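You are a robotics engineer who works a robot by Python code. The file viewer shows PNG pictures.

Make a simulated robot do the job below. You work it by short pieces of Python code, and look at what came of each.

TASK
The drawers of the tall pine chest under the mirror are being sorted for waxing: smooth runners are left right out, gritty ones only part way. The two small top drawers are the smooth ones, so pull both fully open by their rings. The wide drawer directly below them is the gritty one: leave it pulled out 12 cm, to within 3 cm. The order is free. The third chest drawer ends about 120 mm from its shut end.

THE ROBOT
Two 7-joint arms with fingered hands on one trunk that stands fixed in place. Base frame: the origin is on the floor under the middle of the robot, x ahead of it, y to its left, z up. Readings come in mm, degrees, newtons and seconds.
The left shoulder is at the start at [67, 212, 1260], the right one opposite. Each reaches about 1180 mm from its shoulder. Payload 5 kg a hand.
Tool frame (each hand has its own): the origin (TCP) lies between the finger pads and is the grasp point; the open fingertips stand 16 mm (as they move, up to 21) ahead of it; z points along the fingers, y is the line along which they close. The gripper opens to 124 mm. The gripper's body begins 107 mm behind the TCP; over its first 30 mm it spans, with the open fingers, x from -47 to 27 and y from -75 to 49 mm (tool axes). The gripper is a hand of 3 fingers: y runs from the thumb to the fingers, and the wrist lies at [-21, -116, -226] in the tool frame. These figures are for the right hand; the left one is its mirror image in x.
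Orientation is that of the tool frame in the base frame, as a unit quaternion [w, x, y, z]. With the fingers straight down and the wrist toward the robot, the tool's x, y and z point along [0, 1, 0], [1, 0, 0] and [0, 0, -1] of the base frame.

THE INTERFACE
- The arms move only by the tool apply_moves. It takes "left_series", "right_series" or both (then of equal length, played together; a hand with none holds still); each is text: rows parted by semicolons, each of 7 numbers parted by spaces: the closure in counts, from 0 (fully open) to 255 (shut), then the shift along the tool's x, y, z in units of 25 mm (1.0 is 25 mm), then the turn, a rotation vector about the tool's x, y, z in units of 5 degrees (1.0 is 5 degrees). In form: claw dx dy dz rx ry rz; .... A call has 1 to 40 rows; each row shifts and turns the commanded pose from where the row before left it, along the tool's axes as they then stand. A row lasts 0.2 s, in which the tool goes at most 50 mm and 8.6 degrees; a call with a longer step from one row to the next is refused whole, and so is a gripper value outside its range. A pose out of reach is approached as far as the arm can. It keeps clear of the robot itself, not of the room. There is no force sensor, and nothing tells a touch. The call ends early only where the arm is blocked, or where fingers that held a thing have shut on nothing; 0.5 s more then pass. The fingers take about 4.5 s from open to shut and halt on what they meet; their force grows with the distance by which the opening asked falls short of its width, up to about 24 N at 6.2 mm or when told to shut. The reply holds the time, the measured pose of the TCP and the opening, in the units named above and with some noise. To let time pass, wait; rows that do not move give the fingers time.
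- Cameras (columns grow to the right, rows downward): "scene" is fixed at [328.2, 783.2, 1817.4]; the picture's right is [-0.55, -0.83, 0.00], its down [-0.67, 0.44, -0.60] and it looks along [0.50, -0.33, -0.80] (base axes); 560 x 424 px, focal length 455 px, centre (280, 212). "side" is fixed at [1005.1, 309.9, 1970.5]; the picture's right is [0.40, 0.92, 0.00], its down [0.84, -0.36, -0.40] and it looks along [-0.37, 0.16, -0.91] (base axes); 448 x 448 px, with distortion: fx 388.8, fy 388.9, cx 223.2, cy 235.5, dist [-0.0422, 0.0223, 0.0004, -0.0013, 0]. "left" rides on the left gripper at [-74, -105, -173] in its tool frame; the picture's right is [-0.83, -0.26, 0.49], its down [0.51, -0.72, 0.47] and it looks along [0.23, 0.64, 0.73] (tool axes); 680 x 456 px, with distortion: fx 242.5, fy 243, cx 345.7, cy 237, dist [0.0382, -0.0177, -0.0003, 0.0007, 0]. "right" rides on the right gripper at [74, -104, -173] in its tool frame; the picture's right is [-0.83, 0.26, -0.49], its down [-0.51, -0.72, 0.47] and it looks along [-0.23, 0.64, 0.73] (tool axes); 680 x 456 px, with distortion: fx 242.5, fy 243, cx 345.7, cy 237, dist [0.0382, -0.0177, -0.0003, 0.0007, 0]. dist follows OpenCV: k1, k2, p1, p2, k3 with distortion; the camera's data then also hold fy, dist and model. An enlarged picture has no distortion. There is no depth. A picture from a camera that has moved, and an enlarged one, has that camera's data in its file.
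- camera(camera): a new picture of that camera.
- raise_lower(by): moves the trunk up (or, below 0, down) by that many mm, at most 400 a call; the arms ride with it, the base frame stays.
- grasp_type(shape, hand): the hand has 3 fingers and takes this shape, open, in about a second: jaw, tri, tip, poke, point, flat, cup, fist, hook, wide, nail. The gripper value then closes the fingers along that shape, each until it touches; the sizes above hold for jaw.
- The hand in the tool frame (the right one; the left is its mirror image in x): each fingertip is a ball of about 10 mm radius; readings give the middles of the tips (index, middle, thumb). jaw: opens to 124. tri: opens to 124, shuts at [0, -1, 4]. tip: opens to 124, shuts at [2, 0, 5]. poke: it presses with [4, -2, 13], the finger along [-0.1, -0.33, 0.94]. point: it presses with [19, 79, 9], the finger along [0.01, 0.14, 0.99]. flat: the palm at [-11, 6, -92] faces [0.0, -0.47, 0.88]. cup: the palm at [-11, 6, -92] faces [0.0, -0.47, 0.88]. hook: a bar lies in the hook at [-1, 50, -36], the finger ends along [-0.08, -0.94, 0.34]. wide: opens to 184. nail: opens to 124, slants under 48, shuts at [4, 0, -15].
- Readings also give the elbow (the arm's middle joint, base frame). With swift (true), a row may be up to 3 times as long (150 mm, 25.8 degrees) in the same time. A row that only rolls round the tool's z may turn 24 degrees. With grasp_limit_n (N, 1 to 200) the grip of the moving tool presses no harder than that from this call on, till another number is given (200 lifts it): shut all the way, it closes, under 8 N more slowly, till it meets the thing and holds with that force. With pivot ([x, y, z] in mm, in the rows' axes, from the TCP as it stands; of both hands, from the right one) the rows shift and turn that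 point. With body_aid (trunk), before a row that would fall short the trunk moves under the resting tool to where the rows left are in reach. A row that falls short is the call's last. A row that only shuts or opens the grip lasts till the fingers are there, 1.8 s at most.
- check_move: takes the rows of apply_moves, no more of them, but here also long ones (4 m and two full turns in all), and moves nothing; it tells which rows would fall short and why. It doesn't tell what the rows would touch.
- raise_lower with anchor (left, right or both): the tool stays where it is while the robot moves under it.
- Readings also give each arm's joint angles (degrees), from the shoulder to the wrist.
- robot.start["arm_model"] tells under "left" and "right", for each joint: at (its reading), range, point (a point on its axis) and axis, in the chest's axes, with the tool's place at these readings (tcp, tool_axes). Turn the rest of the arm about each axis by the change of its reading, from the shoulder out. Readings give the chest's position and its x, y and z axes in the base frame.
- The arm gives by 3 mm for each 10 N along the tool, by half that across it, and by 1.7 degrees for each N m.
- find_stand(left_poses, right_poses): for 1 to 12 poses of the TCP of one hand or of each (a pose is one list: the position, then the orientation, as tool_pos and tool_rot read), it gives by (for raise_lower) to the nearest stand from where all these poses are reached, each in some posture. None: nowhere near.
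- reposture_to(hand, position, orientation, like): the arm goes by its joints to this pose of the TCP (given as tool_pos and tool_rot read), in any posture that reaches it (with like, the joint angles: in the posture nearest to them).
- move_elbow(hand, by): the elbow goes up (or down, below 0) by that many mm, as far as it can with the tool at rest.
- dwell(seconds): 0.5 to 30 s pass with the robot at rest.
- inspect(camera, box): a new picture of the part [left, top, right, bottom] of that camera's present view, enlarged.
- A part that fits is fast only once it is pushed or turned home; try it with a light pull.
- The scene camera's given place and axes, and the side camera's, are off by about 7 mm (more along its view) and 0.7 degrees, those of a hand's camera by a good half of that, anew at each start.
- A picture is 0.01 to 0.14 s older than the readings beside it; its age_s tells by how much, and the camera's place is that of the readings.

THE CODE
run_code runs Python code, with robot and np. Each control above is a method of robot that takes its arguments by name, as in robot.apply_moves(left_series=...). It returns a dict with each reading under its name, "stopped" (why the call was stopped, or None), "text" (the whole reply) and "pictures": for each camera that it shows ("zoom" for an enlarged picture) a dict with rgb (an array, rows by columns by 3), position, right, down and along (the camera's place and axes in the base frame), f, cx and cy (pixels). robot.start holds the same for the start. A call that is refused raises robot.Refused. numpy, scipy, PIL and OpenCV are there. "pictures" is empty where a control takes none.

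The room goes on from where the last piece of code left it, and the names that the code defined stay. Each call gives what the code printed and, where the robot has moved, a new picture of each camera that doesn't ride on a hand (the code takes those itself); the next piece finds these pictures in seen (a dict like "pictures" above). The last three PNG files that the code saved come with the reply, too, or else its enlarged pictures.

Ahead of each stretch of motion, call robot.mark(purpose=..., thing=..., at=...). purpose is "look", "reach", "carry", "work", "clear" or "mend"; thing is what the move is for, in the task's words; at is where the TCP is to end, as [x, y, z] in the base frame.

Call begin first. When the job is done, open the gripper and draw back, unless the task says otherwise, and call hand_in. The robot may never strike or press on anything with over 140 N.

Request:
begin()

```text
The code runs in /workdir/runs/start0.
clock: 0.0
left_tool_pos: [443.0, 564.7, 1313.7]
left_tool_rot: [0.0, 0.707, 0.707, 0.0]
left_gripper_width: 123.7
left_shape: jaw
left_fingertips: [[-8.5, 70.7, 4.5], [16.2, 70.9, 4.8], [0.1, -72.2, 1.3]]
left_joint angles: [10.8, 78.6, 65.8, 118.3, 90.2, -105.4, 18.5]
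left_elbow: [65.9, 684.0, 1195.3]
right_tool_pos: [828.4, 73.4, 1281.4]
right_tool_rot: [0.0, 0.707, 0.707, 0.0]
right_gripper_width: 123.8
right_shape: jaw
right_fingertips: [[8.6, 71.0, 4.1], [-15.8, 71.4, 4.5], [0.4, -72.5, 2.0]]
right_joint angles: [104.1, 2.4, -38.0, 82.3, 28.3, -113.6, 41.2]
right_elbow: [545.3, -211.9, 1195.0]
trunk travel left (down, up): [-453.0, 111.0]
chest position: [48.3, 0.1, 1267.9]
chest axes: [[0.9034, 0.0, -0.4289], [0.0, 1.0, 0.0], [0.4289, 0.0, 0.9034]]
at 0 s; pictures: scene, side
```

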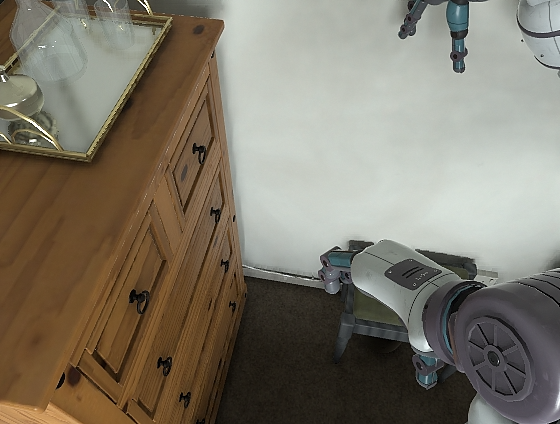

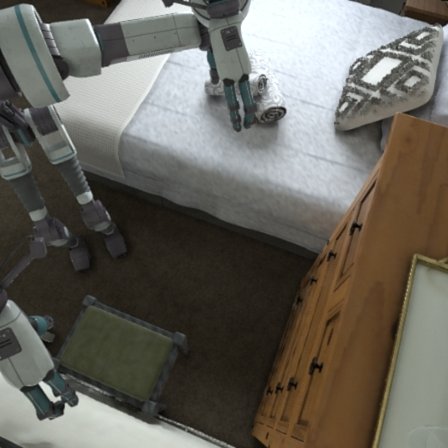

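```python
import numpy as np, json
from PIL import Image
s=robot.start
print(s.keys())
print(s['arm_model'])
for k,p in s['pictures'].items():
    print(k,{a:(b if a!='rgb' else b.shape) for a,b in p.items()})
    Image.fromarray(p['rgb']).resize((p['rgb'].shape[1]*2,p['rgb'].shape[0]*2),Image.LANCZOS).save(k+'.png')
```

```text
dict_keys(['stopped', 'text', 'clock', 'left_tool_pos', 'left_tool_rot', 'left_gripper_width', 'left_shape', 'left_fingertips', 'left_joint angles', 'left_elbow', 'right_tool_pos', 'right_tool_rot', 'right_gripper_width', 'right_shape', 'right_fingertips', 'right_joint angles', 'right_elbow', 'trunk travel left (down, up)', 'chest position', 'chest axes', 'pictures', 'arm_model'])
{'left': {'at': [10.85, 78.57, 65.8, 118.32, 90.19, -105.37, 18.47], 'range': [[-66.0, 170.0], [-23.0, 147.0], [-147.0, 147.0], [2.0, 144.0], [-164.0, 164.0], [-115.0, 115.0], [-172.0, 172.0]], 'point': [[20.0, 127.9, 0.0], [20.0, 211.7, 0.0], [25.3, 352.4, -27.9], [46.2, 687.1, -58.8], [78.1, 678.0, 83.2], [134.7, 586.1, 363.4], [183.4, 586.1, 338.0]], 'axis': [[0.0, -1.0, 0.0], [0.9821, 0.0, 0.1882], [-0.0373, -0.9802, 0.1946], [0.9714, -0.0812, -0.223], [-0.1886, 0.3059, -0.9332], [-0.1472, -0.9483, -0.2811], [-0.8862, 0.0003, 0.4632]], 'slides': [False, False, False, False, False, False, False], 'tcp': [336.0, 564.7, 209.4], 'tool_axes': [[0.0005, 1.0, 0.0003], [0.9033, -0.0006, 0.429], [0.429, 0.0001, -0.9033]]}, 'right': {'at': [104.05, 2.39, -38.04, 82.26, 28.28, -113.55, 41.24], 'range': [[-66.0, 170.0], [-23.0, 147.0], [-147.0, 147.0], [2.0, 144.0], [-164.0, 164.0], [-115.0, 115.0], [-172.0, 172.0]], 'point': [[20.0, -128.0, 0.0], [20.0, -211.7, 0.0], [159.1, -217.7, 34.8], [477.7, -209.6, 143.7], [508.1, -128.7, 261.1], [497.8, 52.8, 500.1], [546.5, 52.8, 474.6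]], 'axis': [[0.0, -1.0, 0.0], [0.2429, 0.0, -0.9701], [0.9692, -0.0418, 0.2426], [-0.1815, -0.7869, 0.5897], [-0.0343, 0.6044, 0.796], [0.3058, -0.7519, 0.5841], [0.8859, 0.0, -0.4638]], 'slides': [False, False, False, False, False, False, False], 'tcp': [699.1, 74.2, 346.0], 'tool_axes': [[-0.0001, 1.0, -0.0002], [0.9036, 0.0001, 0.4284], [0.4284, -0.0001, -0.9036]]}}
scene {'position': array([ 328.2,  783.2, 1817.4]), 'right': array([-0.5523, -0.8336,  0.    ]), 'down': array([-0.666 ,  0.4412, -0.6015]), 'along': array([ 0.5014, -0.3322, -0.7989]), 'f': 454.8, 'cx': 280.0, 'cy': 212.0, 'age_s': 0.098, 'rgb': (424, 560, 3)}
right {'position': array([ 723.7,  147.8, 1453.9]), 'right': array([ 0.2614, -0.829 ,  0.4944]), 'down': array([-0.7209, -0.5082, -0.4711]), 'along': array([ 0.6418, -0.2332, -0.7305]), 'f': 242.5, 'cx': 345.7, 'cy': 237.0, 'fy': 243.0, 'dist': array([ 0.0382, -0.0177, -0.0003,  0.0007,  0.    ]), 'model': 'radial', 'age_s': 0.032, 'rgb': (456, 680, 3)}
left {'position': array([ 337.6,  491.8, 1486.9]), 'right': array([-0.2619, -0.8303, -0.4919]), 'down': array([-0.7211,  0.507 , -0.472 ]), 'along': array([ 0.6414,  0.2311, -0.7316]), 'f': 242.5, 'cx': 345.7, 'cy': 237.0, 'fy': 243.0, 'dist': array([ 0.0382, -0.0177, -0.0003,  0.0007,  0.    ]), 'model': 'radial', 'age_s': 0.029, 'rgb': (456, 680, 3)}
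side {'position': array([1005.1,  309.9, 1970.5]), 'right': array([0.3968, 0.9179, 0.    ]), 'down': array([ 0.8393, -0.3628, -0.4049]), 'along': array([-0.3717,  0.1607, -0.9144]), 'f': 388.8, 'cx': 223.2, 'cy': 235.5, 'fy': 388.9, 'dist': array([-0.0422,  0.0223,  0.0004, -0.0013,  0.    ]), 'model': 'radial', 'age_s': 0.075, 'rgb': (448, 448, 3)}
at 0 s; pictures: right.png, left.png, side.png
```

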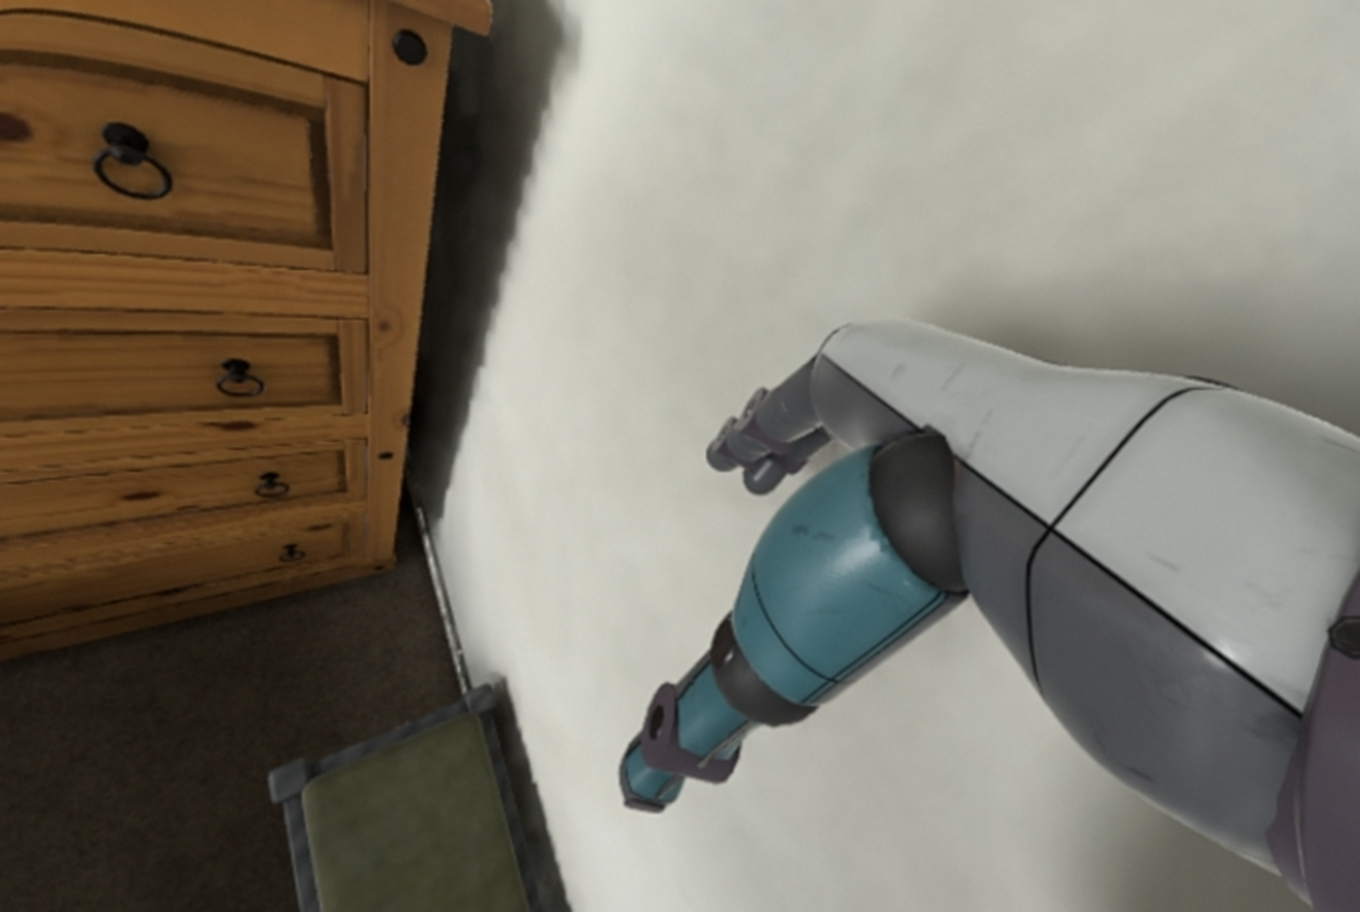

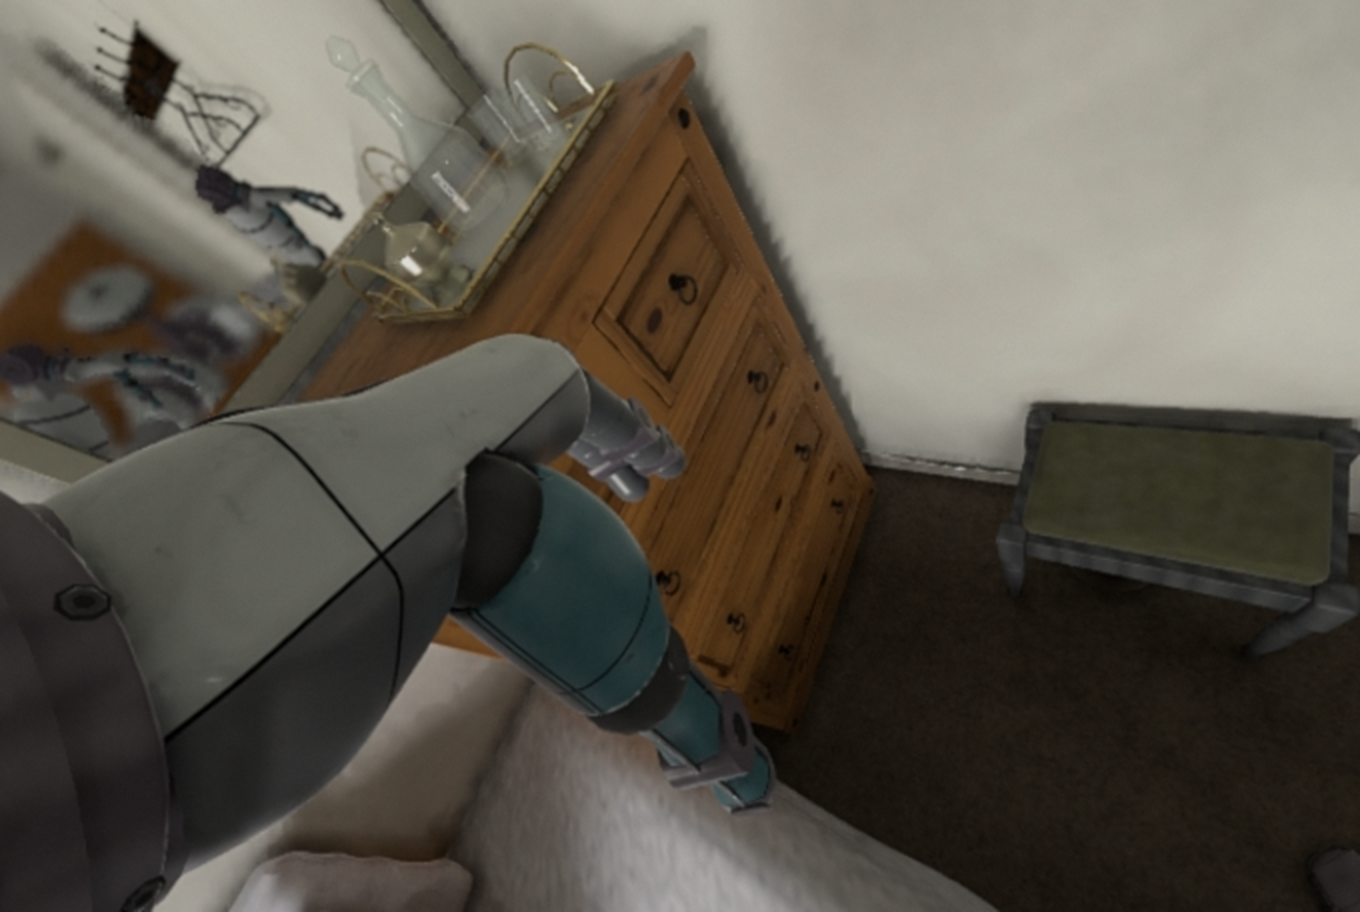

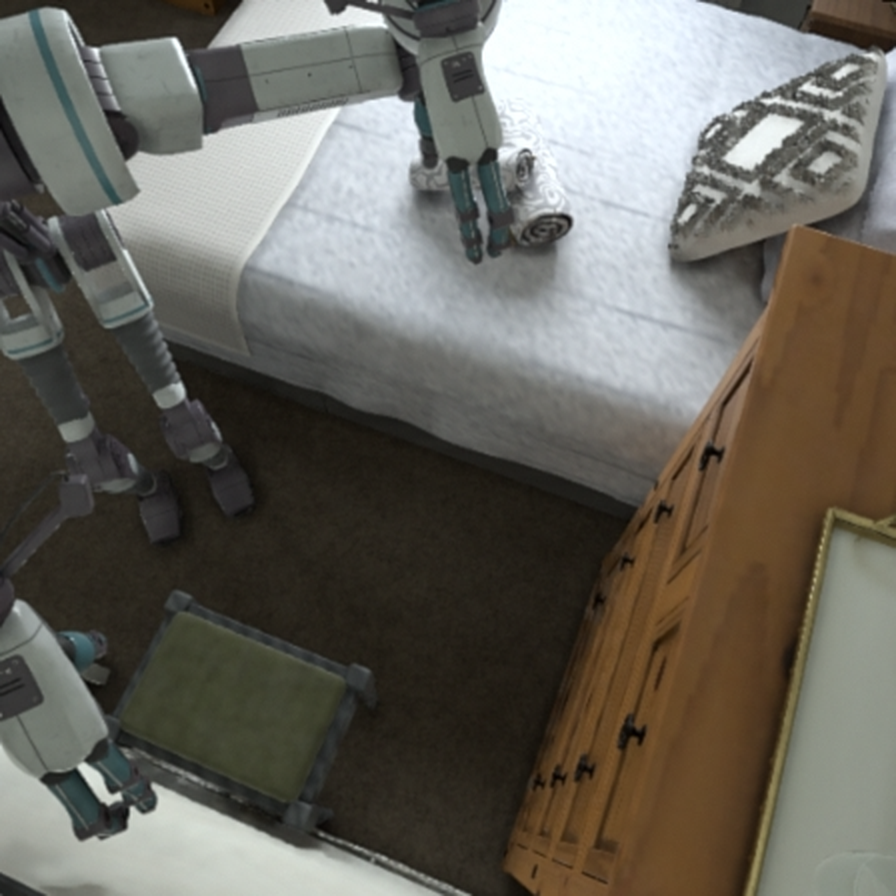

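```python
import cv2
from scipy.spatial.transform import Rotation as Rot
P0=s['pictures']
def ray(p,u,v):
    f=p['f'];fy=p.get('fy',f)
    if 'dist' in p and p['dist'] is not None:
        K=np.array([[f,0,p['cx']],[0,fy,p['cy']],[0,0,1]])
        x,y=cv2.undistortPoints(np.array([[[u,v]]],float),K,np.array(p['dist'],float))[0,0]
    else:
        x=(u-p['cx'])/f;y=(v-p['cy'])/fy
    d=x*np.array(p['right'])+y*np.array(p['down'])+np.array(p['along'])
    return np.array(p['position'],float),d/np.linalg.norm(d)
def proj(p,X):
    d=np.array(X,float)-p['position']
    x=d@p['right'];y=d@p['down'];z=d@p['along']
    x=x/z;y=y/z
    if 'dist' in p and p['dist'] is not None:
        k1,k2,p1,p2,k3=p['dist'];r=x*x+y*y
        c=1+k1*r+k2*r*r+k3*r**3
        x,y=x*c+2*p1*x*y+p2*(r+2*x*x),y*c+p1*(r+2*y*y)+2*p2*x*y
    return np.array([p['cx']+p['f']*x,p['cy']+p.get('fy',p['f'])*y])
def tri(rays):
    A=np.zeros((3,3));b=np.zeros(3)
    for o,d in rays:
        M=np.eye(3)-np.outer(d,d);A+=M;b+=M@o
    X=np.linalg.solve(A,b)
    return X,[round(float(np.linalg.norm(np.cross(X-o,d))),1) for o,d in rays]
print('far top',tri([ray(P0['scene'],199,151),ray(P0['side'],316,366),ray(P0['left'],340,142),ray(P0['right'],63,73)]))
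print('near top',tri([ray(P0['scene'],140,297),ray(P0['side'],355,227)]))
print('far 2',tri([ray(P0['scene'],215,212),ray(P0['side'],292,384),ray(P0['left'],378,188),ray(P0['right'],118,186)]))
print('near 2',tri([ray(P0['scene'],165,364),ray(P0['side'],331,255),ray(P0['left'],333,290)]))
r=robot.inspect(camera='scene',box=[100,260,190,340]); z1=r['pictures']['zoom']
r=robot.inspect(camera='right',box=[20,40,110,120]); z2=r['pictures']['zoom']
r=robot.inspect(camera='side',box=[315,190,390,265]); z3=r['pictures']['zoom']
print({a:(b if a!='rgb' else b.shape) for a,b in z1.items()})
```

```text
far top (array([1016.89700926,  531.86678547, 1095.60083621]), [8.1, 8.5, 1.6, 3.7])
near top (array([ 760.03390045,  783.67707542, 1091.12433728]), [6.1, 6.1])
far 2 (array([1035.20318489,  511.7216285 ,  834.74404954]), [11.5, 8.8, 2.5, 2.4])
near 2 (array([740.15556528, 803.27576374, 829.29313547]), [5.8, 7.4, 2.3])
{'position': array([ 328.2,  783.2, 1817.4]), 'right': array([-0.5523, -0.8336,  0.    ]), 'down': array([-0.666 ,  0.4412, -0.6015]), 'along': array([ 0.5014, -0.3322, -0.7989]), 'f': 2410.4, 'cx': 995.5, 'cy': -254.4, 'age_s': 0.098, 'rgb': (424, 560, 3)}
at 0 s; pictures: 002_zoom.png, 003_zoom.png, 004_zoom.png
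```

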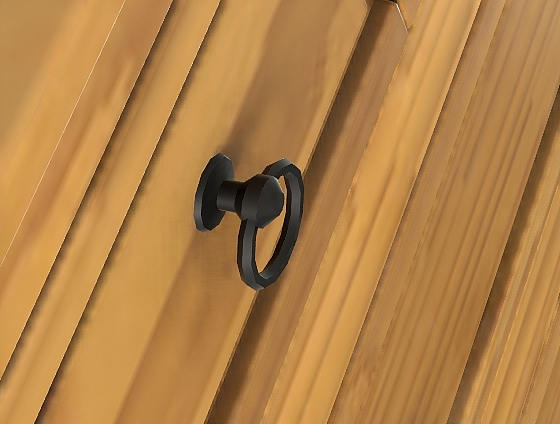

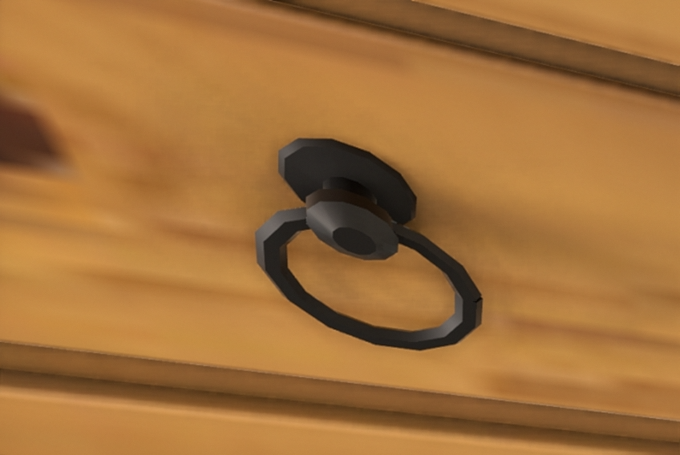

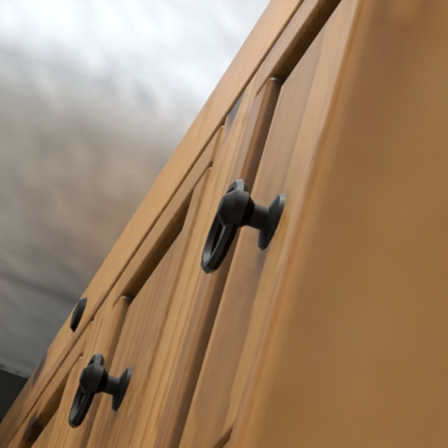

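```python
est={'A':[1017,532,1096],'B':[760,784,1091],'C':[1035,512,835],'D':[740,803,829]}
Z={}
def zoom(cam,X,half,P=None):
    p=(P or P0)[cam]
    u,v=proj(p,X)
    H,W=p['rgb'].shape[:2]
    hw=half*W/H
    l=max(0,min(W-2*hw,u-hw));t=max(0,min(H-2*half,v-half))
    r=robot.inspect(camera=cam,box=[int(l),int(t),int(l+2*hw),int(t+2*half)])
    return r['pictures']['zoom']
def sheet(ims,name,cols=2):
    H=max(i.shape[0] for i in ims);W=max(i.shape[1] for i in ims)
    rows=(len(ims)+cols-1)//cols
    S=np.zeros((rows*H,cols*W,3),np.uint8)
    for k,i in enumerate(ims):
        S[(k//cols)*H:(k//cols)*H+i.shape[0],(k%cols)*W:(k%cols)*W+i.shape[1]]=i
    Image.fromarray(S).save(name); return W,H
for k in 'ABC':
    ims=[]
    for c in ['scene','side','left','right']:
        if k=='B' and c in('left','right'): continue
        Z[k,c]=zoom(c,np.array(est[k])-[0,0,15],36)
        ims.append(Z[k,c]['rgb'])
    if k=='B':
        for c in ['scene','side']:
            Z['D',c]=zoom(c,np.array(est['D'])-[0,0,15],36); ims.append(Z['D',c]['rgb'])
    print(sheet(ims,f'z{k}.png'))
```

```text
(680, 455)
(560, 448)
(680, 455)
at 0 s; pictures: zA.png, zB.png, zC.png
```

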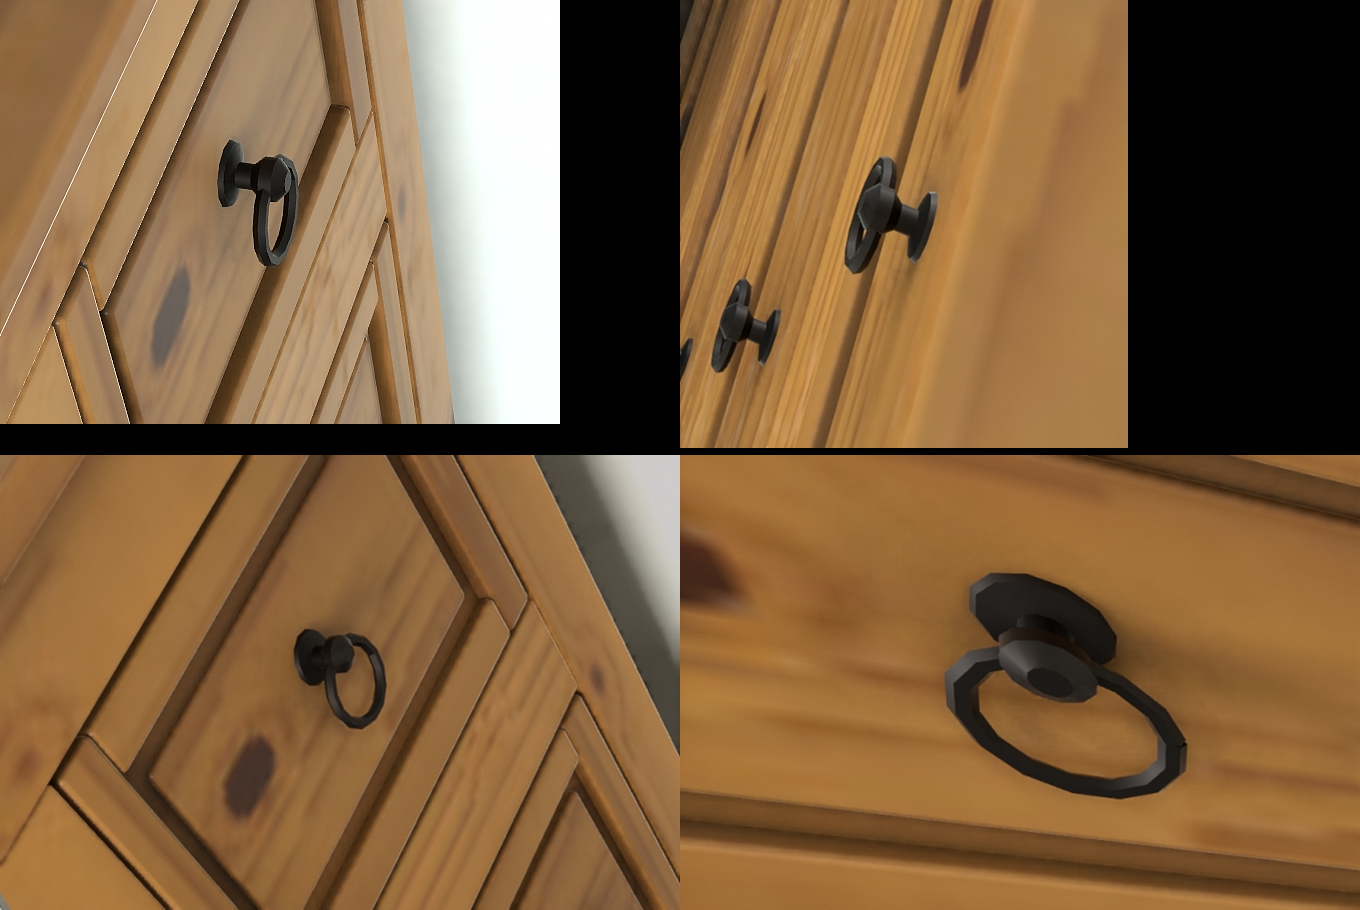

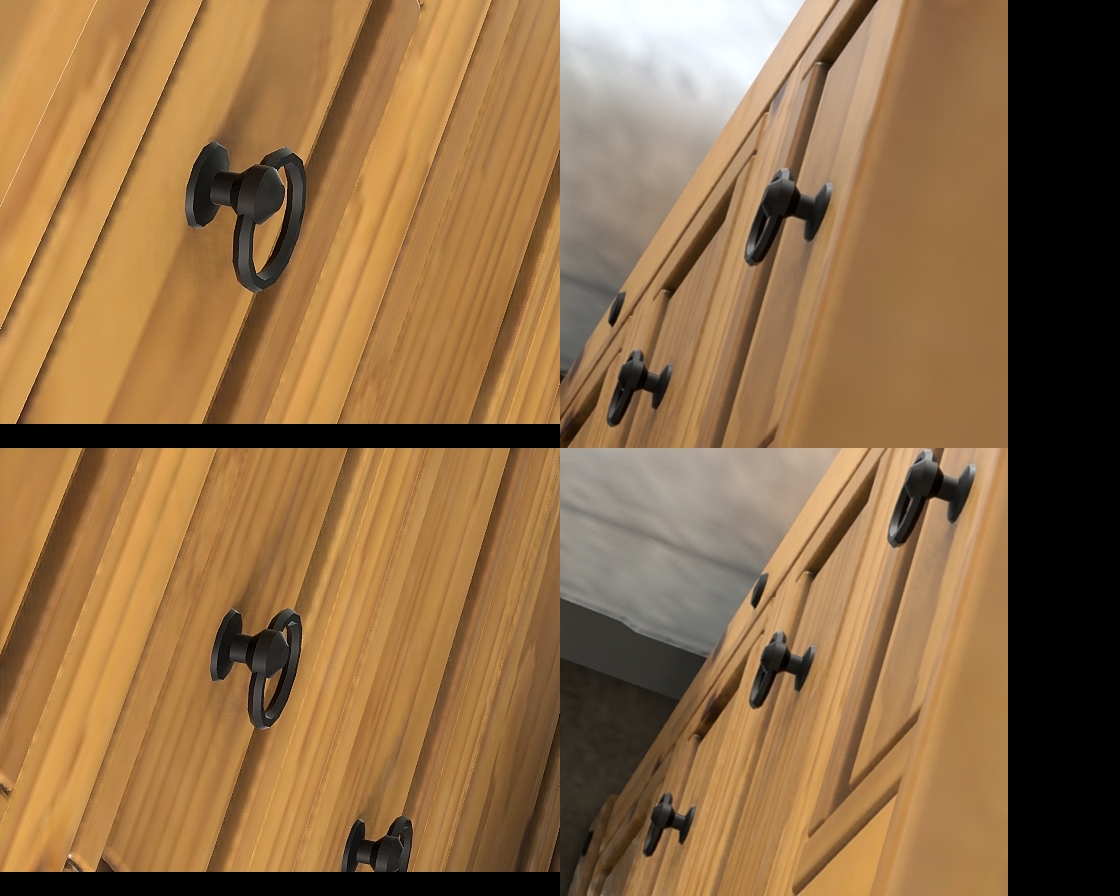

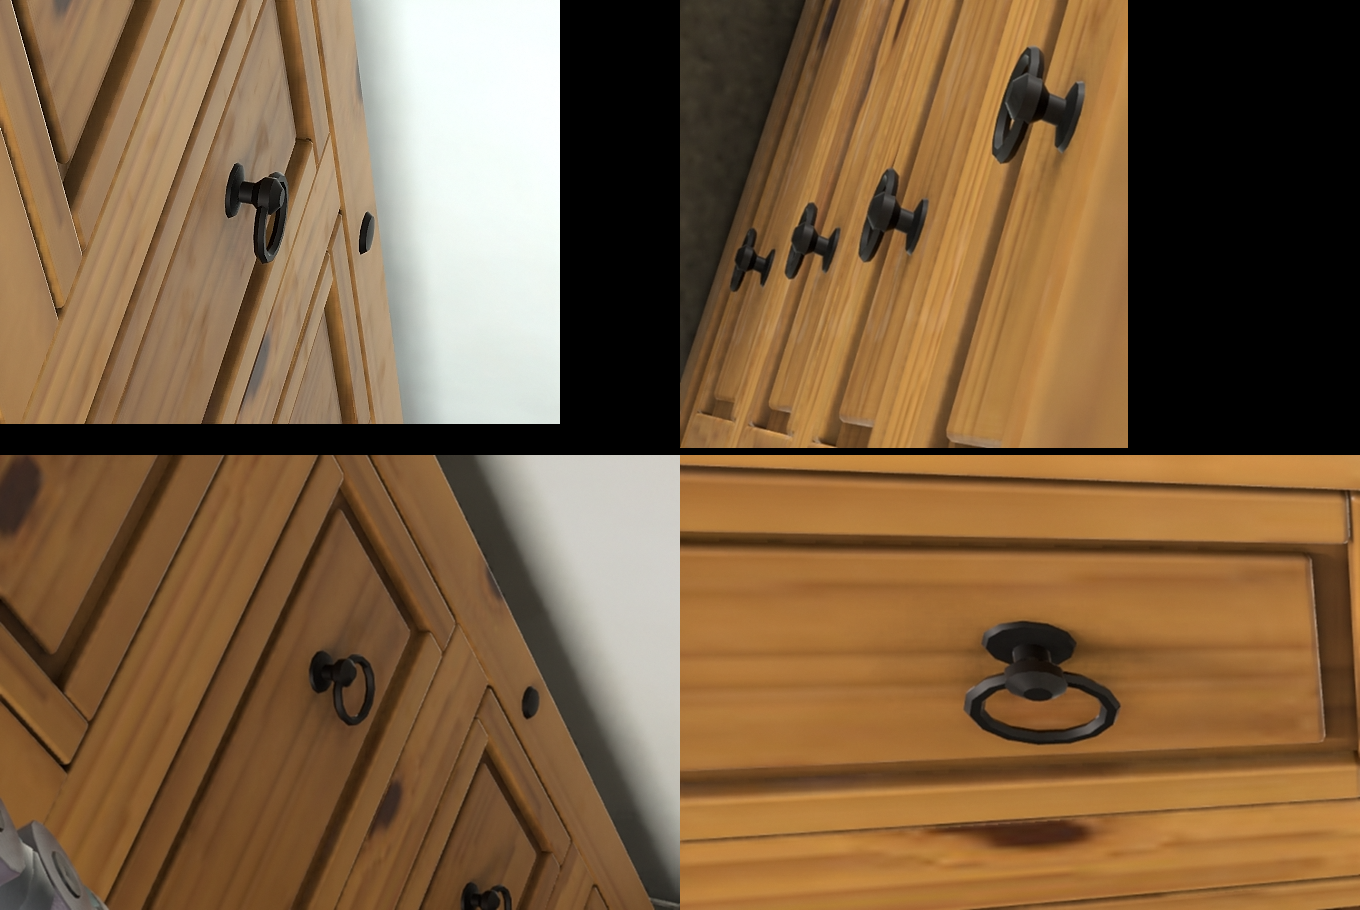

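```python
from scipy.optimize import least_squares
from scipy import ndimage as ndi
kn={('A','scene'):(287,180),('A','side'):(185,205),('A','left'):(345,200),('A','right'):(370,228),
('C','scene'):(281,195),('C','side'):(191,209),('C','left'):(350,217),('C','right'):(358,238),
('B','scene'):(277,196),('B','side'):(206,195),('D','scene'):(283,207),('D','side'):(204,207)}
ro={('A','scene'):(229,173),('A','side'):(244,227),('A','left'):(310,202),('A','right'):(363,165),
('C','scene'):(234,190),('C','side'):(238,226),('C','left'):(322,217),('C','right'):(349,187),
('B','scene'):(206,185),('B','side'):(258,212),('D','scene'):(226,197),('D','side'):(246,220)}
for k in 'ABCD':
    for nm,D in(('knob',kn),('rose',ro)):
        X,e=tri([ray(Z[kk],*D[kk]) for kk in D if kk[0]==k]);print(k,nm,X.round(1),e)
# silhouette masks
masks={}
ims=[]
for kk in kn:
    im=Z[kk]['rgb'].astype(int)
    m=((im[...,0]-im[...,2])<28)&(im[...,0]<125)
    m=ndi.binary_closing(m,iterations=1)
    lab,n=ndi.label(m)
    u,v=ro[kk];l=lab[v,u]
    if l==0: u,v=kn[kk];l=lab[v,u]
    m=lab==l
    holes,n=ndi.label(~m)
    for i in range(1,n+1):
        if (holes==i).sum()<40: m[holes==i]=True
    masks[kk]=m
    ims.append(np.dstack([m*255]*3).astype(np.uint8)[::2,::2])
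sheet(ims,'m.png',4)
```

```text
A knob [1009.3  523.2 1097.8] [7.9, 6.8, 0.5, 1.8]
A rose [1024.5  538.8 1098.7] [8.5, 7.4, 1.0, 1.9]
B knob [ 751.6  778.6 1094.9] [5.5, 5.5]
B rose [ 766.6  794.6 1094.6] [5.8, 5.8]
C knob [1028.3  503.9  833.9] [9.4, 7.5, 0.5, 3.5]
C rose [1043.4  519.7  833.3] [9.8, 7.6, 1.6, 3.1]
D knob [732.9 797.3 830.3] [5.4, 5.4]
D rose [747.7 813.2 830.8] [5.4, 5.4]
at 0 s; pictures: m.png
```

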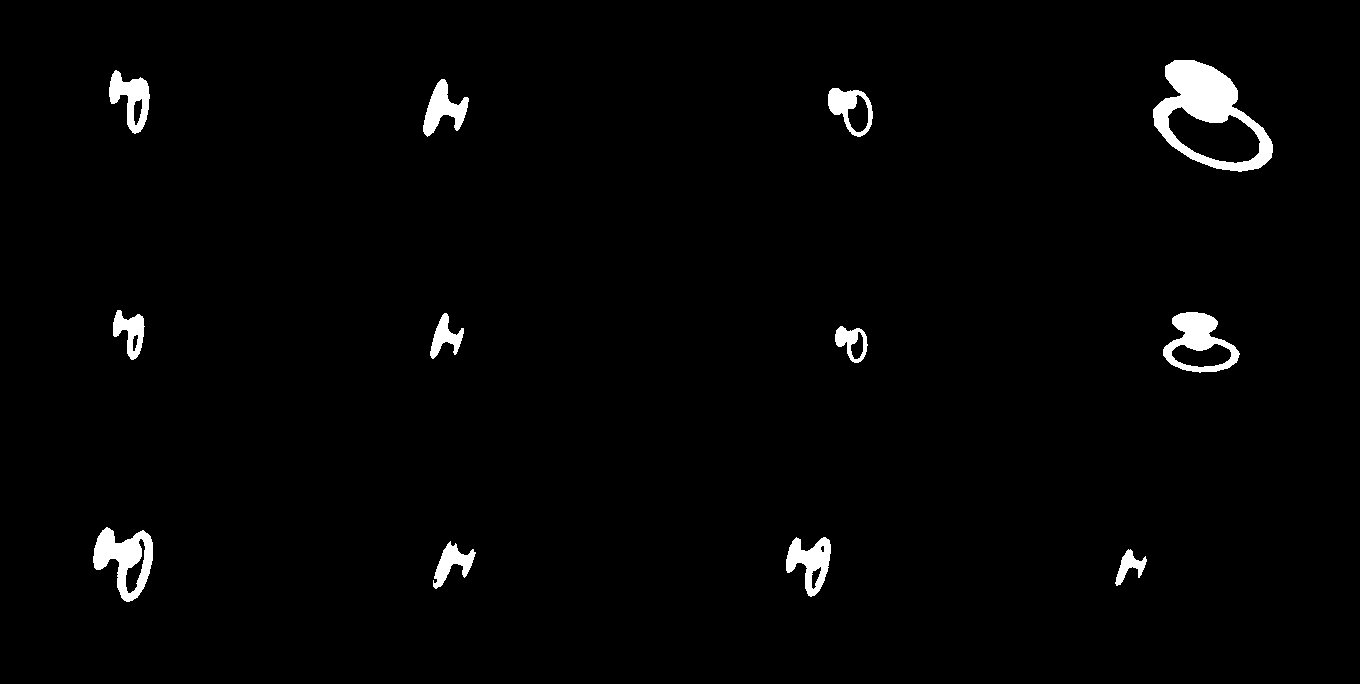

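```python
cams=['scene','side','left','right']
sig={'scene':(5,0.5),'side':(5,0.5),'left':(3,0.3),'right':(3,0.3)}
def corr(p,c):
    q=dict(p);B=np.array([p['right'],p['down'],p['along']]).T
    B2=B@Rot.from_rotvec(np.radians(c[3:6])).as_matrix()
    q['position']=np.array(p['position'])+B@c[:3];q['right'],q['down'],q['along']=B2.T
    return q
def frame(yaw):
    n=np.array([np.cos(np.radians(yaw)),np.sin(np.radians(yaw)),0]);u=np.array([-n[1],n[0],0])
    return u,n
def bpts(m,N=70):
    cs,_=cv2.findContours(cv2.resize(m.astype(np.uint8),None,fx=3,fy=3,interpolation=cv2.INTER_NEAREST),cv2.RETR_LIST,cv2.CHAIN_APPROX_NONE)
    pts=np.vstack([c[:,0] for c in cs]).astype(float);pts=(pts+0.5)/3-0.5
    return pts[np.linspace(0,len(pts)-1,N).astype(int)]
def rays(p,pts):
    x=(pts[:,0]-p['cx'])/p['f'];y=(pts[:,1]-p['cy'])/p.get('fy',p['f'])
    d=np.outer(x,p['right'])+np.outer(y,p['down'])+p['along']
    return np.array(p['position']),d/np.linalg.norm(d,axis=1)[:,None]
def sdf(L,g):
    r0,t0,r1,r2,n2,l2,R,r,n3,dz,tilt=g
    u,n,z=L[...,0],L[...,1],L[...,2];rho=np.hypot(u,z)
    def cyl(rad,a,b):
        d1=rho-rad;d2=np.abs(n-(a+b)/2)-(b-a)/2
        return np.minimum(np.maximum(d1,d2),0)+np.hypot(np.maximum(d1,0),np.maximum(d2,0))
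    el=(np.hypot(rho/r2,(n-n2)/l2)-1)*min(r2,l2)
    ct,st=np.cos(np.radians(tilt)),np.sin(np.radians(tilt))
    zz=(z+dz)*ct-(n-n3)*st;nn=(z+dz)*st+(n-n3)*ct
    to=np.hypot(np.hypot(u,zz)-R,nn)-r
    return np.minimum(np.minimum(cyl(r0,0,t0),cyl(r1,0,n2)),np.minimum(el,to))
def silres(p,pts,X,u,n,g):
    o,d=rays(p,pts);B=np.array([u,n,[0,0,1]])
    t0=np.linalg.norm(X+12*n-[0,0,15]-o);ts=t0+np.linspace(-45,45,121)
    L=((o-X)@B.T)+ts[None,:,None]*(d@B.T)[:,None,:]
    return sdf(L,g).min(1)
BP={kk:bpts(masks[kk]) for kk in masks}
def unpack(x):
    ox,oy,yaw,a,c,zt,zw=x[:7];u,n=frame(yaw);O=np.array([ox,oy,0])
    H={'A':O+a*u+[0,0,zt],'B':O-a*u+[0,0,zt],'C':O+c*u+[0,0,zw],'D':O-c*u+[0,0,zw]}
    return u,n,H,x[7:18],{cm:x[18+6*i:24+6*i] for i,cm in enumerate(cams)}
def res(x):
    u,n,H,g,C=unpack(x);r=[]
    for kk in BP: r.append(silres(corr(Z[kk],C[kk[1]]),BP[kk],H[kk[0]],u,n,g)/2.0)
    for cm in cams: r+= [C[cm][:3]/sig[cm][0]/[1,1,1.5],C[cm][3:]/sig[cm][1]]
    return np.concatenate(r)
x0=np.r_[895.5,666.5,225,182,208,1097,832, 14,2,5,10,16,6,21,2.5,16,21,0,np.zeros(24)]
def res0(x):
    u,n,H,g,C=unpack(x);r=[]
    for kk in BP:
        p=corr(Z[kk],C[kk[1]]);sc=np.linalg.norm(H[kk[0]]-p['position'])/p['f']
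        r+=[(proj(p,H[kk[0]]+n)-ro[kk])*sc,(proj(p,H[kk[0]]+23*n)-kn[kk])*sc]
    for cm in cams: r+= [C[cm][:3]/sig[cm][0]/[1,1,1.5],C[cm][3:]/sig[cm][1]]
    r.append(g-x0[7:18])
    return np.concatenate(r)
x1=least_squares(res0,x0).x
sol=least_squares(res,x1,loss='soft_l1',diff_step=None,max_nfev=25)
U,N,H,G,CC=unpack(sol.x)
np.set_printoptions(precision=2,suppress=True,linewidth=150)
print(sol.x[:7]);print(U,N,H);print('r0,t0,r1,r2,n2,l2,R,r,n3,dz,tilt',G);print(CC);print(np.std(sol.fun[:-24])*2)
print(np.sqrt(np.diag(np.linalg.inv(sol.jac.T@sol.jac)))[:7])
```

```text
[ 892.62  662.7   225.24  180.6   206.79 1099.84  836.36]
[ 0.71 -0.7   0.  ] [-0.7  -0.71  0.  ] {'A': array([1020.86,  535.53, 1099.84]), 'B': array([ 764.38,  789.87, 1099.84]), 'C': array([1039.45,  517.09,  836.36]), 'D': array([745.79, 808.31, 836.36])}
r0,t0,r1,r2,n2,l2,R,r,n3,dz,tilt [16.05  0.19  4.55  8.27 15.49  6.53 18.69  2.26 15.05 16.97 -0.08]
{'scene': array([ 0.47, -1.7 ,  5.78, -0.17,  0.54,  0.38]), 'side': array([-0.23, -1.16, -8.46, -0.05,  0.01, -0.3 ]), 'left': array([-0.04, -0.3 , -2.52, -0.03,  0.04,  0.03]), 'right': array([-2.12,  0.39,  1.97,  0.05, -0.27,  0.04])}
0.2820288651633746
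[3.88 3.42 0.31 1.75 1.98 4.94 7.38]
at 0 s; pictures: none, as the robot has not moved
```

```python
O=np.array([sol.x[0],sol.x[1],0]);EZ=np.array([0,0,1.])
def W(u,n,z): return O+u*U+n*N+z*EZ
def Lc(X): d=np.array(X)-O; return np.array([d@U,d@N,d[2]])
def projv(p,X):
    d=X-p['position'];z=d@p['along'];x=d@p['right']/z;y=d@p['down']/z
    if 'dist' in p:
        k1,k2,p1,p2,k3=p['dist'];r=x*x+y*y;c=1+k1*r+k2*r*r
        x,y=x*c+2*p1*x*y+p2*(r+2*x*x),y*c+p1*(r+2*y*y)+2*p2*x*y
        x=np.where(r>3.2,1e3,x)
    return (p['cx']+p['f']*x).astype(np.float32),(p['cy']+p.get('fy',p['f'])*y).astype(np.float32)
uu,zz=np.meshgrid(np.arange(-450,450,1.0),np.arange(1350,650,-1.0))
X=O+uu[...,None]*U+zz[...,None]*EZ
ims=[]
for c in ['scene','left']:
    mx,my=projv(corr(P0[c],CC[c]),X);im=cv2.remap(P0[c]['rgb'],mx,my,cv2.INTER_CUBIC).copy()
    for t in range(-400,401,100): cv2.line(im,(t+450,0),(t+450,700),(0,255,255),1);cv2.putText(im,str(t),(t+452,12),0,0.4,(255,255,255))
    for t in range(700,1301,100): cv2.line(im,(0,1350-t),(900,1350-t),(0,255,255),1);cv2.putText(im,str(t),(2,1348-t),0,0.4,(255,255,255))
    ims.append(im)
sheet(ims,'rect.png',1)
def quat(R): q=Rot.from_matrix(R).as_quat(); return [q[3],q[0],q[1],q[2]]
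def Rq(q): return Rot.from_quat([q[1],q[2],q[3],q[0]]).as_matrix()
def Rg(roll,pitch=0):
    # roll 0: fingers left, thumb right; 90: fingers on top. pitch>0: pointing down
    z=-N;y=-U*np.cos(np.radians(roll))+EZ*np.sin(np.radians(roll));R=np.array([np.cross(y,z),y,z]).T
    return Rot.from_rotvec(-U*np.radians(pitch)).as_matrix()@R
print(Rg(0,20))
for k in 'ABCD':
  for roll,pitch in[(0,0),(0,15),(0,30),(45,0),(90,0),(180,0),(-90,0)]:
    pp=[list(H[k]-17*EZ+N*d)+quat(Rg(roll,pitch)) for d in (22,150 if k in'CD' else 380)]
    r=robot.find_stand(left_poses=[[float(a) for a in p] for p in pp]);print(k,roll,pitch,r['text'][:150].replace('\n',' '))
```

```text
[[-0.24 -0.71  0.66]
 [-0.24  0.7   0.67]
 [-0.94  0.   -0.34]]
A 0 0 by: -300.0
A 0 15 by: -300.0
A 0 30 by: -300.0
A 45 0 by: -400.0
A 90 0 by: -300.0
A 180 0 by: -100.0
A -90 0 by: -100.0
B 0 0 by: 0.0
B 0 15 by: 0.0
B 0 30 by: 0.0
B 45 0 by: 0.0
B 90 0 by: 0.0
B 180 0 by: 100.0
B -90 0 by: 100.0
C 0 0 by: -300.0
C 0 15 by: -400.0
C 0 30 by: -400.0
C 45 0 by: -400.0
C 90 0 by: -400.0
C 180 0 by: -200.0
C -90 0 by: -400.0
D 0 0 by: -200.0
D 0 15 by: -100.0
D 0 30 by: -100.0
D 45 0 by: -200.0
D 90 0 by: -200.0
D 180 0 by: -100.0
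D -90 0 by: 0.0
at 0 s; pictures: scene, side, rect.png
```

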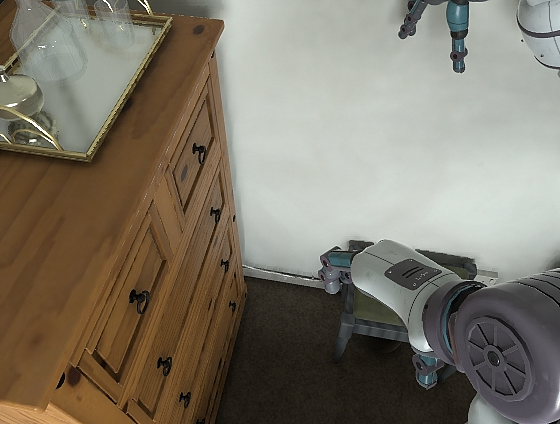

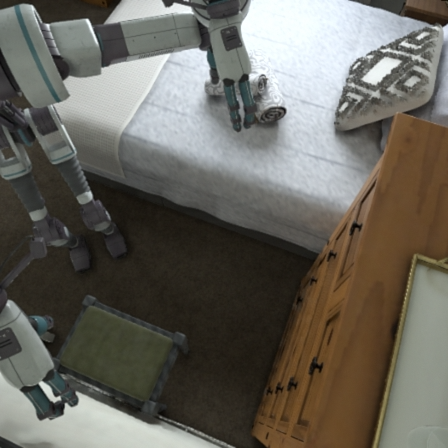

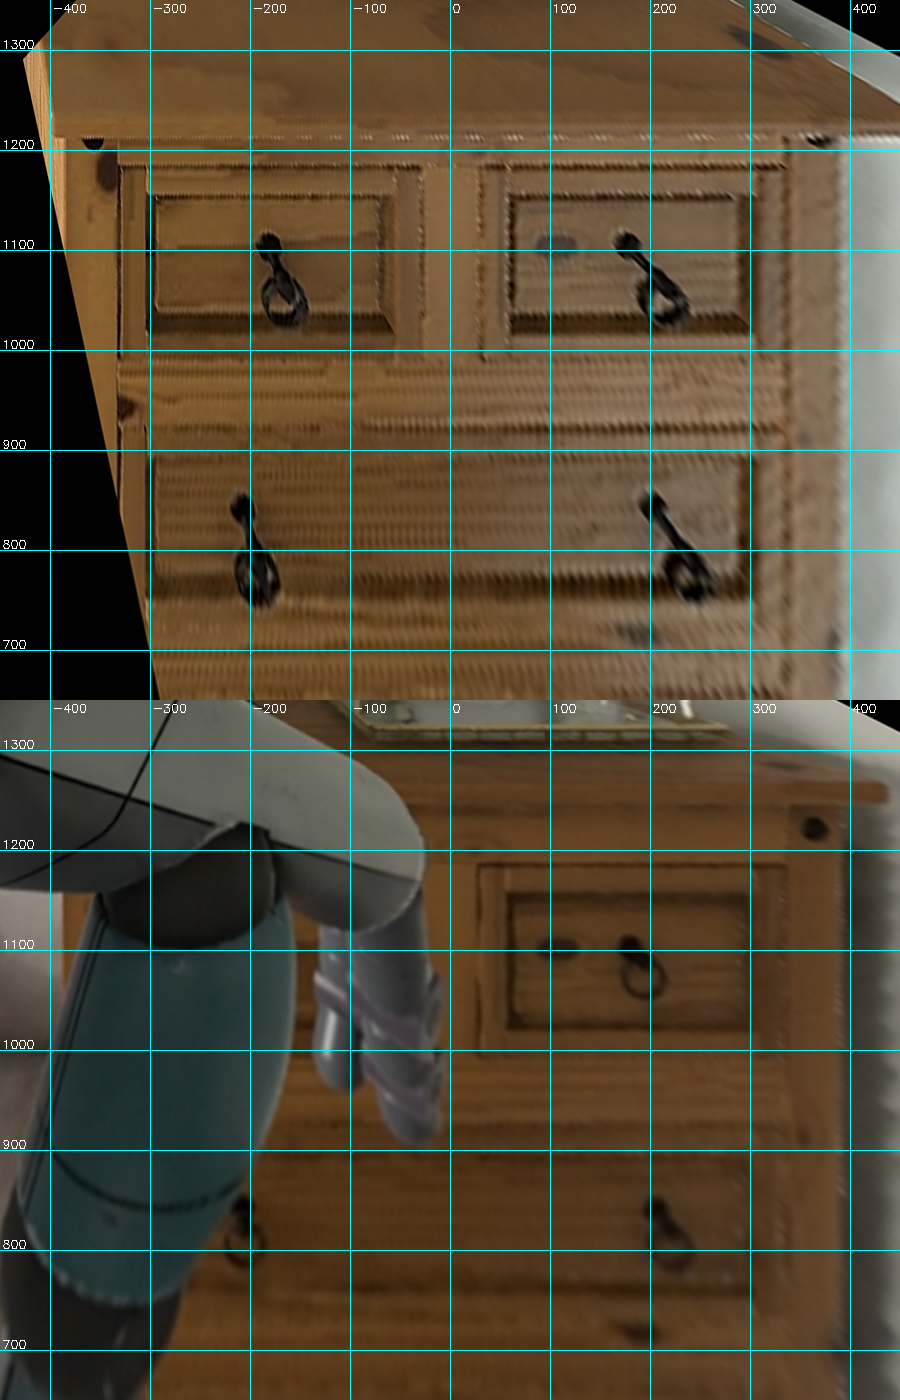

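```python
AM=s['arm_model']
def fk(side,q,cp,ca):
    m=AM[side];Rm=np.eye(3);t=np.zeros(3);pts=[]
    for i in range(7):
        p=np.array(m['point'][i]);a=np.array(m['axis'][i]);a=a/np.linalg.norm(a)
        pts.append(Rm@p+t)
        Ri=Rot.from_rotvec(a*np.radians(q[i]-m['at'][i])).as_matrix()
        t=Rm@(p-Ri@p)+t;Rm=Rm@Ri
    tcp=Rm@np.array(m['tcp'])+t;Rt=Rm@np.array(m['tool_axes']).T
    C=np.array(ca).T;cp=np.array(cp)
    return C@tcp+cp,C@Rt,np.array([C@p+cp for p in pts])
for sd in('left','right'): print(fk(sd,s[sd+'_joint angles'],s['chest position'],s['chest axes']))
for e in (2,10,20,30,40,60,90,120,144):
    q=list(s['left_joint angles']);q[3]=e;_,_,p=fk('left',q,s['chest position'],s['chest axes']);print(e,np.linalg.norm(p[5]-p[1]))
sh=np.array([67,212,1260])
for k in 'ABCD':
  for roll,pitch in[(0,0),(0,10),(-20,0),(-45,0),(-90,0),(90,0),(180,0)]:
    R=Rg(roll,pitch);out=[]
    for d in (22,150,300,380):
        p=H[k]-17*EZ+N*d;w=p+R@[21,-116,-226]
        r=robot.find_stand(left_poses=[[float(a) for a in list(p)+quat(R)]])
        out.append((int(np.linalg.norm(w-sh)),r.get('by')))
    print(k,roll,pitch,out)
```

```text
(array([ 441.66,  564.82, 1312.78]), array([[ 0.,  1., -0.],
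       [ 1., -0.,  0.],
       [ 0., -0., -1.]]), array([[  66.37,  128.  , 1259.32],
       [  66.37,  211.8 , 1259.32],
       [  59.18,  352.51, 1231.92],
       [  64.82,  687.23, 1195.21],
       [ 154.65,  678.11, 1309.73],
       [ 326.17,  586.17, 1538.41],
       [ 359.21,  586.19, 1494.52]]))
(array([ 827.96,   74.05, 1281.56]), array([[-0.,  1.,  0.],
       [ 1.,  0., -0.],
       [-0.,  0., -1.]]), array([[  66.37, -127.9 , 1259.32],
       [  66.37, -211.6 , 1259.32],
       [ 206.98, -217.63, 1231.22],
       [ 541.55, -209.6 , 1193.26],
       [ 619.22, -128.76, 1286.45],
       [ 712.08,   52.59, 1507.05],
       [ 745.16,   52.61, 1463.14]]))
2 921.0916236870925
10 922.7417442326364
20 918.494241316025
30 907.2682809670815
40 889.1496961376421
60 832.8406522731332
90 701.7983014896178
120 523.1706980494943
144 354.3379648846377
A 0 0 [(886, -400.0), (796, -200.0), (707, 0.0), (668, 0.0)]
A 0 10 [(878, -300.0), (787, -200.0), (696, 0.0), (657, 0.0)]
A -20 0 [(878, -300.0), (787, -200.0), (696, 0.0), (657, 0.0)]
A -45 0 [(858, -300.0), (765, -100.0), (671, 0.0), (630, 0.0)]
A -90 0 [(807, -100.0), (707, 0.0), (604, 0.0), (558, 0.0)]
A 90 0 [(834, -300.0), (738, 0.0), (640, 0.0), (597, 0.0)]
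A 180 0 [(749, -100.0), (641, 0.0), (525, 0.0), (472, 0.0)]
B 0 0 [(712, 0.0), (597, 0.0), (471, 0.0), (410, 0.0)]
B 0 10 [(702, 0.0), (585, 0.0), (455, 0.0), (392, 0.0)]
B -20 0 [(702, 0.0), (585, 0.0), (455, 0.0), (392, 0.0)]
B -45 0 [(687, 0.0), (567, 0.0), (432, 0.0), (365, 0.0)]
B -90 0 [(665, 0.0), (540, 0.0), (395, 0.0), (320, 100.0)]
B 90 0 [(719, 0.0), (605, 0.0), (481, 0.0), (421, 0.0)]
B 180 0 [(672, 0.0), (548, 0.0), (407, 0.0), (335, 100.0)]
C 0 0 [(995, -400.0), (916, -300.0), (839, -200.0), (806, -100.0)]
C 0 10 [(977, -400.0), (896, -300.0), (817, -200.0), (784, -100.0)]
C -20 0 [(976, -400.0), (896, -300.0), (817, -200.0), (783, -100.0)]
C -45 0 [(945, -400.0), (862, -300.0), (779, -100.0), (744, 0.0)]
C -90 0 [(882, -400.0), (792, -100.0), (702, 0.0), (662, 0.0)]
C 90 0 [(971, -400.0), (890, -300.0), (810, -100.0), (777, -100.0)]
C 180 0 [(855, -200.0), (762, -100.0), (668, 0.0), (626, 0.0)]
D 0 0 [(819, -200.0), (721, 0.0), (621, 0.0), (576, 0.0)]
D 0 10 [(797, -100.0), (696, 0.0), (592, 0.0), (544, 0.0)]
D -20 0 [(797, -100.0), (696, 0.0), (591, 0.0), (544, 0.0)]
D -45 0 [(769, -100.0), (663, 0.0), (552, 0.0), (501, 0.0)]
D -90 0 [(734, 0.0), (623, 0.0), (503, 0.0), (446, 0.0)]
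D 90 0 [(859, -200.0), (766, -100.0), (672, 0.0), (631, 0.0)]
D 180 0 [(778, -100.0), (674, 0.0), (565, 0.0), (515, 0.0)]
at 0 s; pictures: scene, side
```

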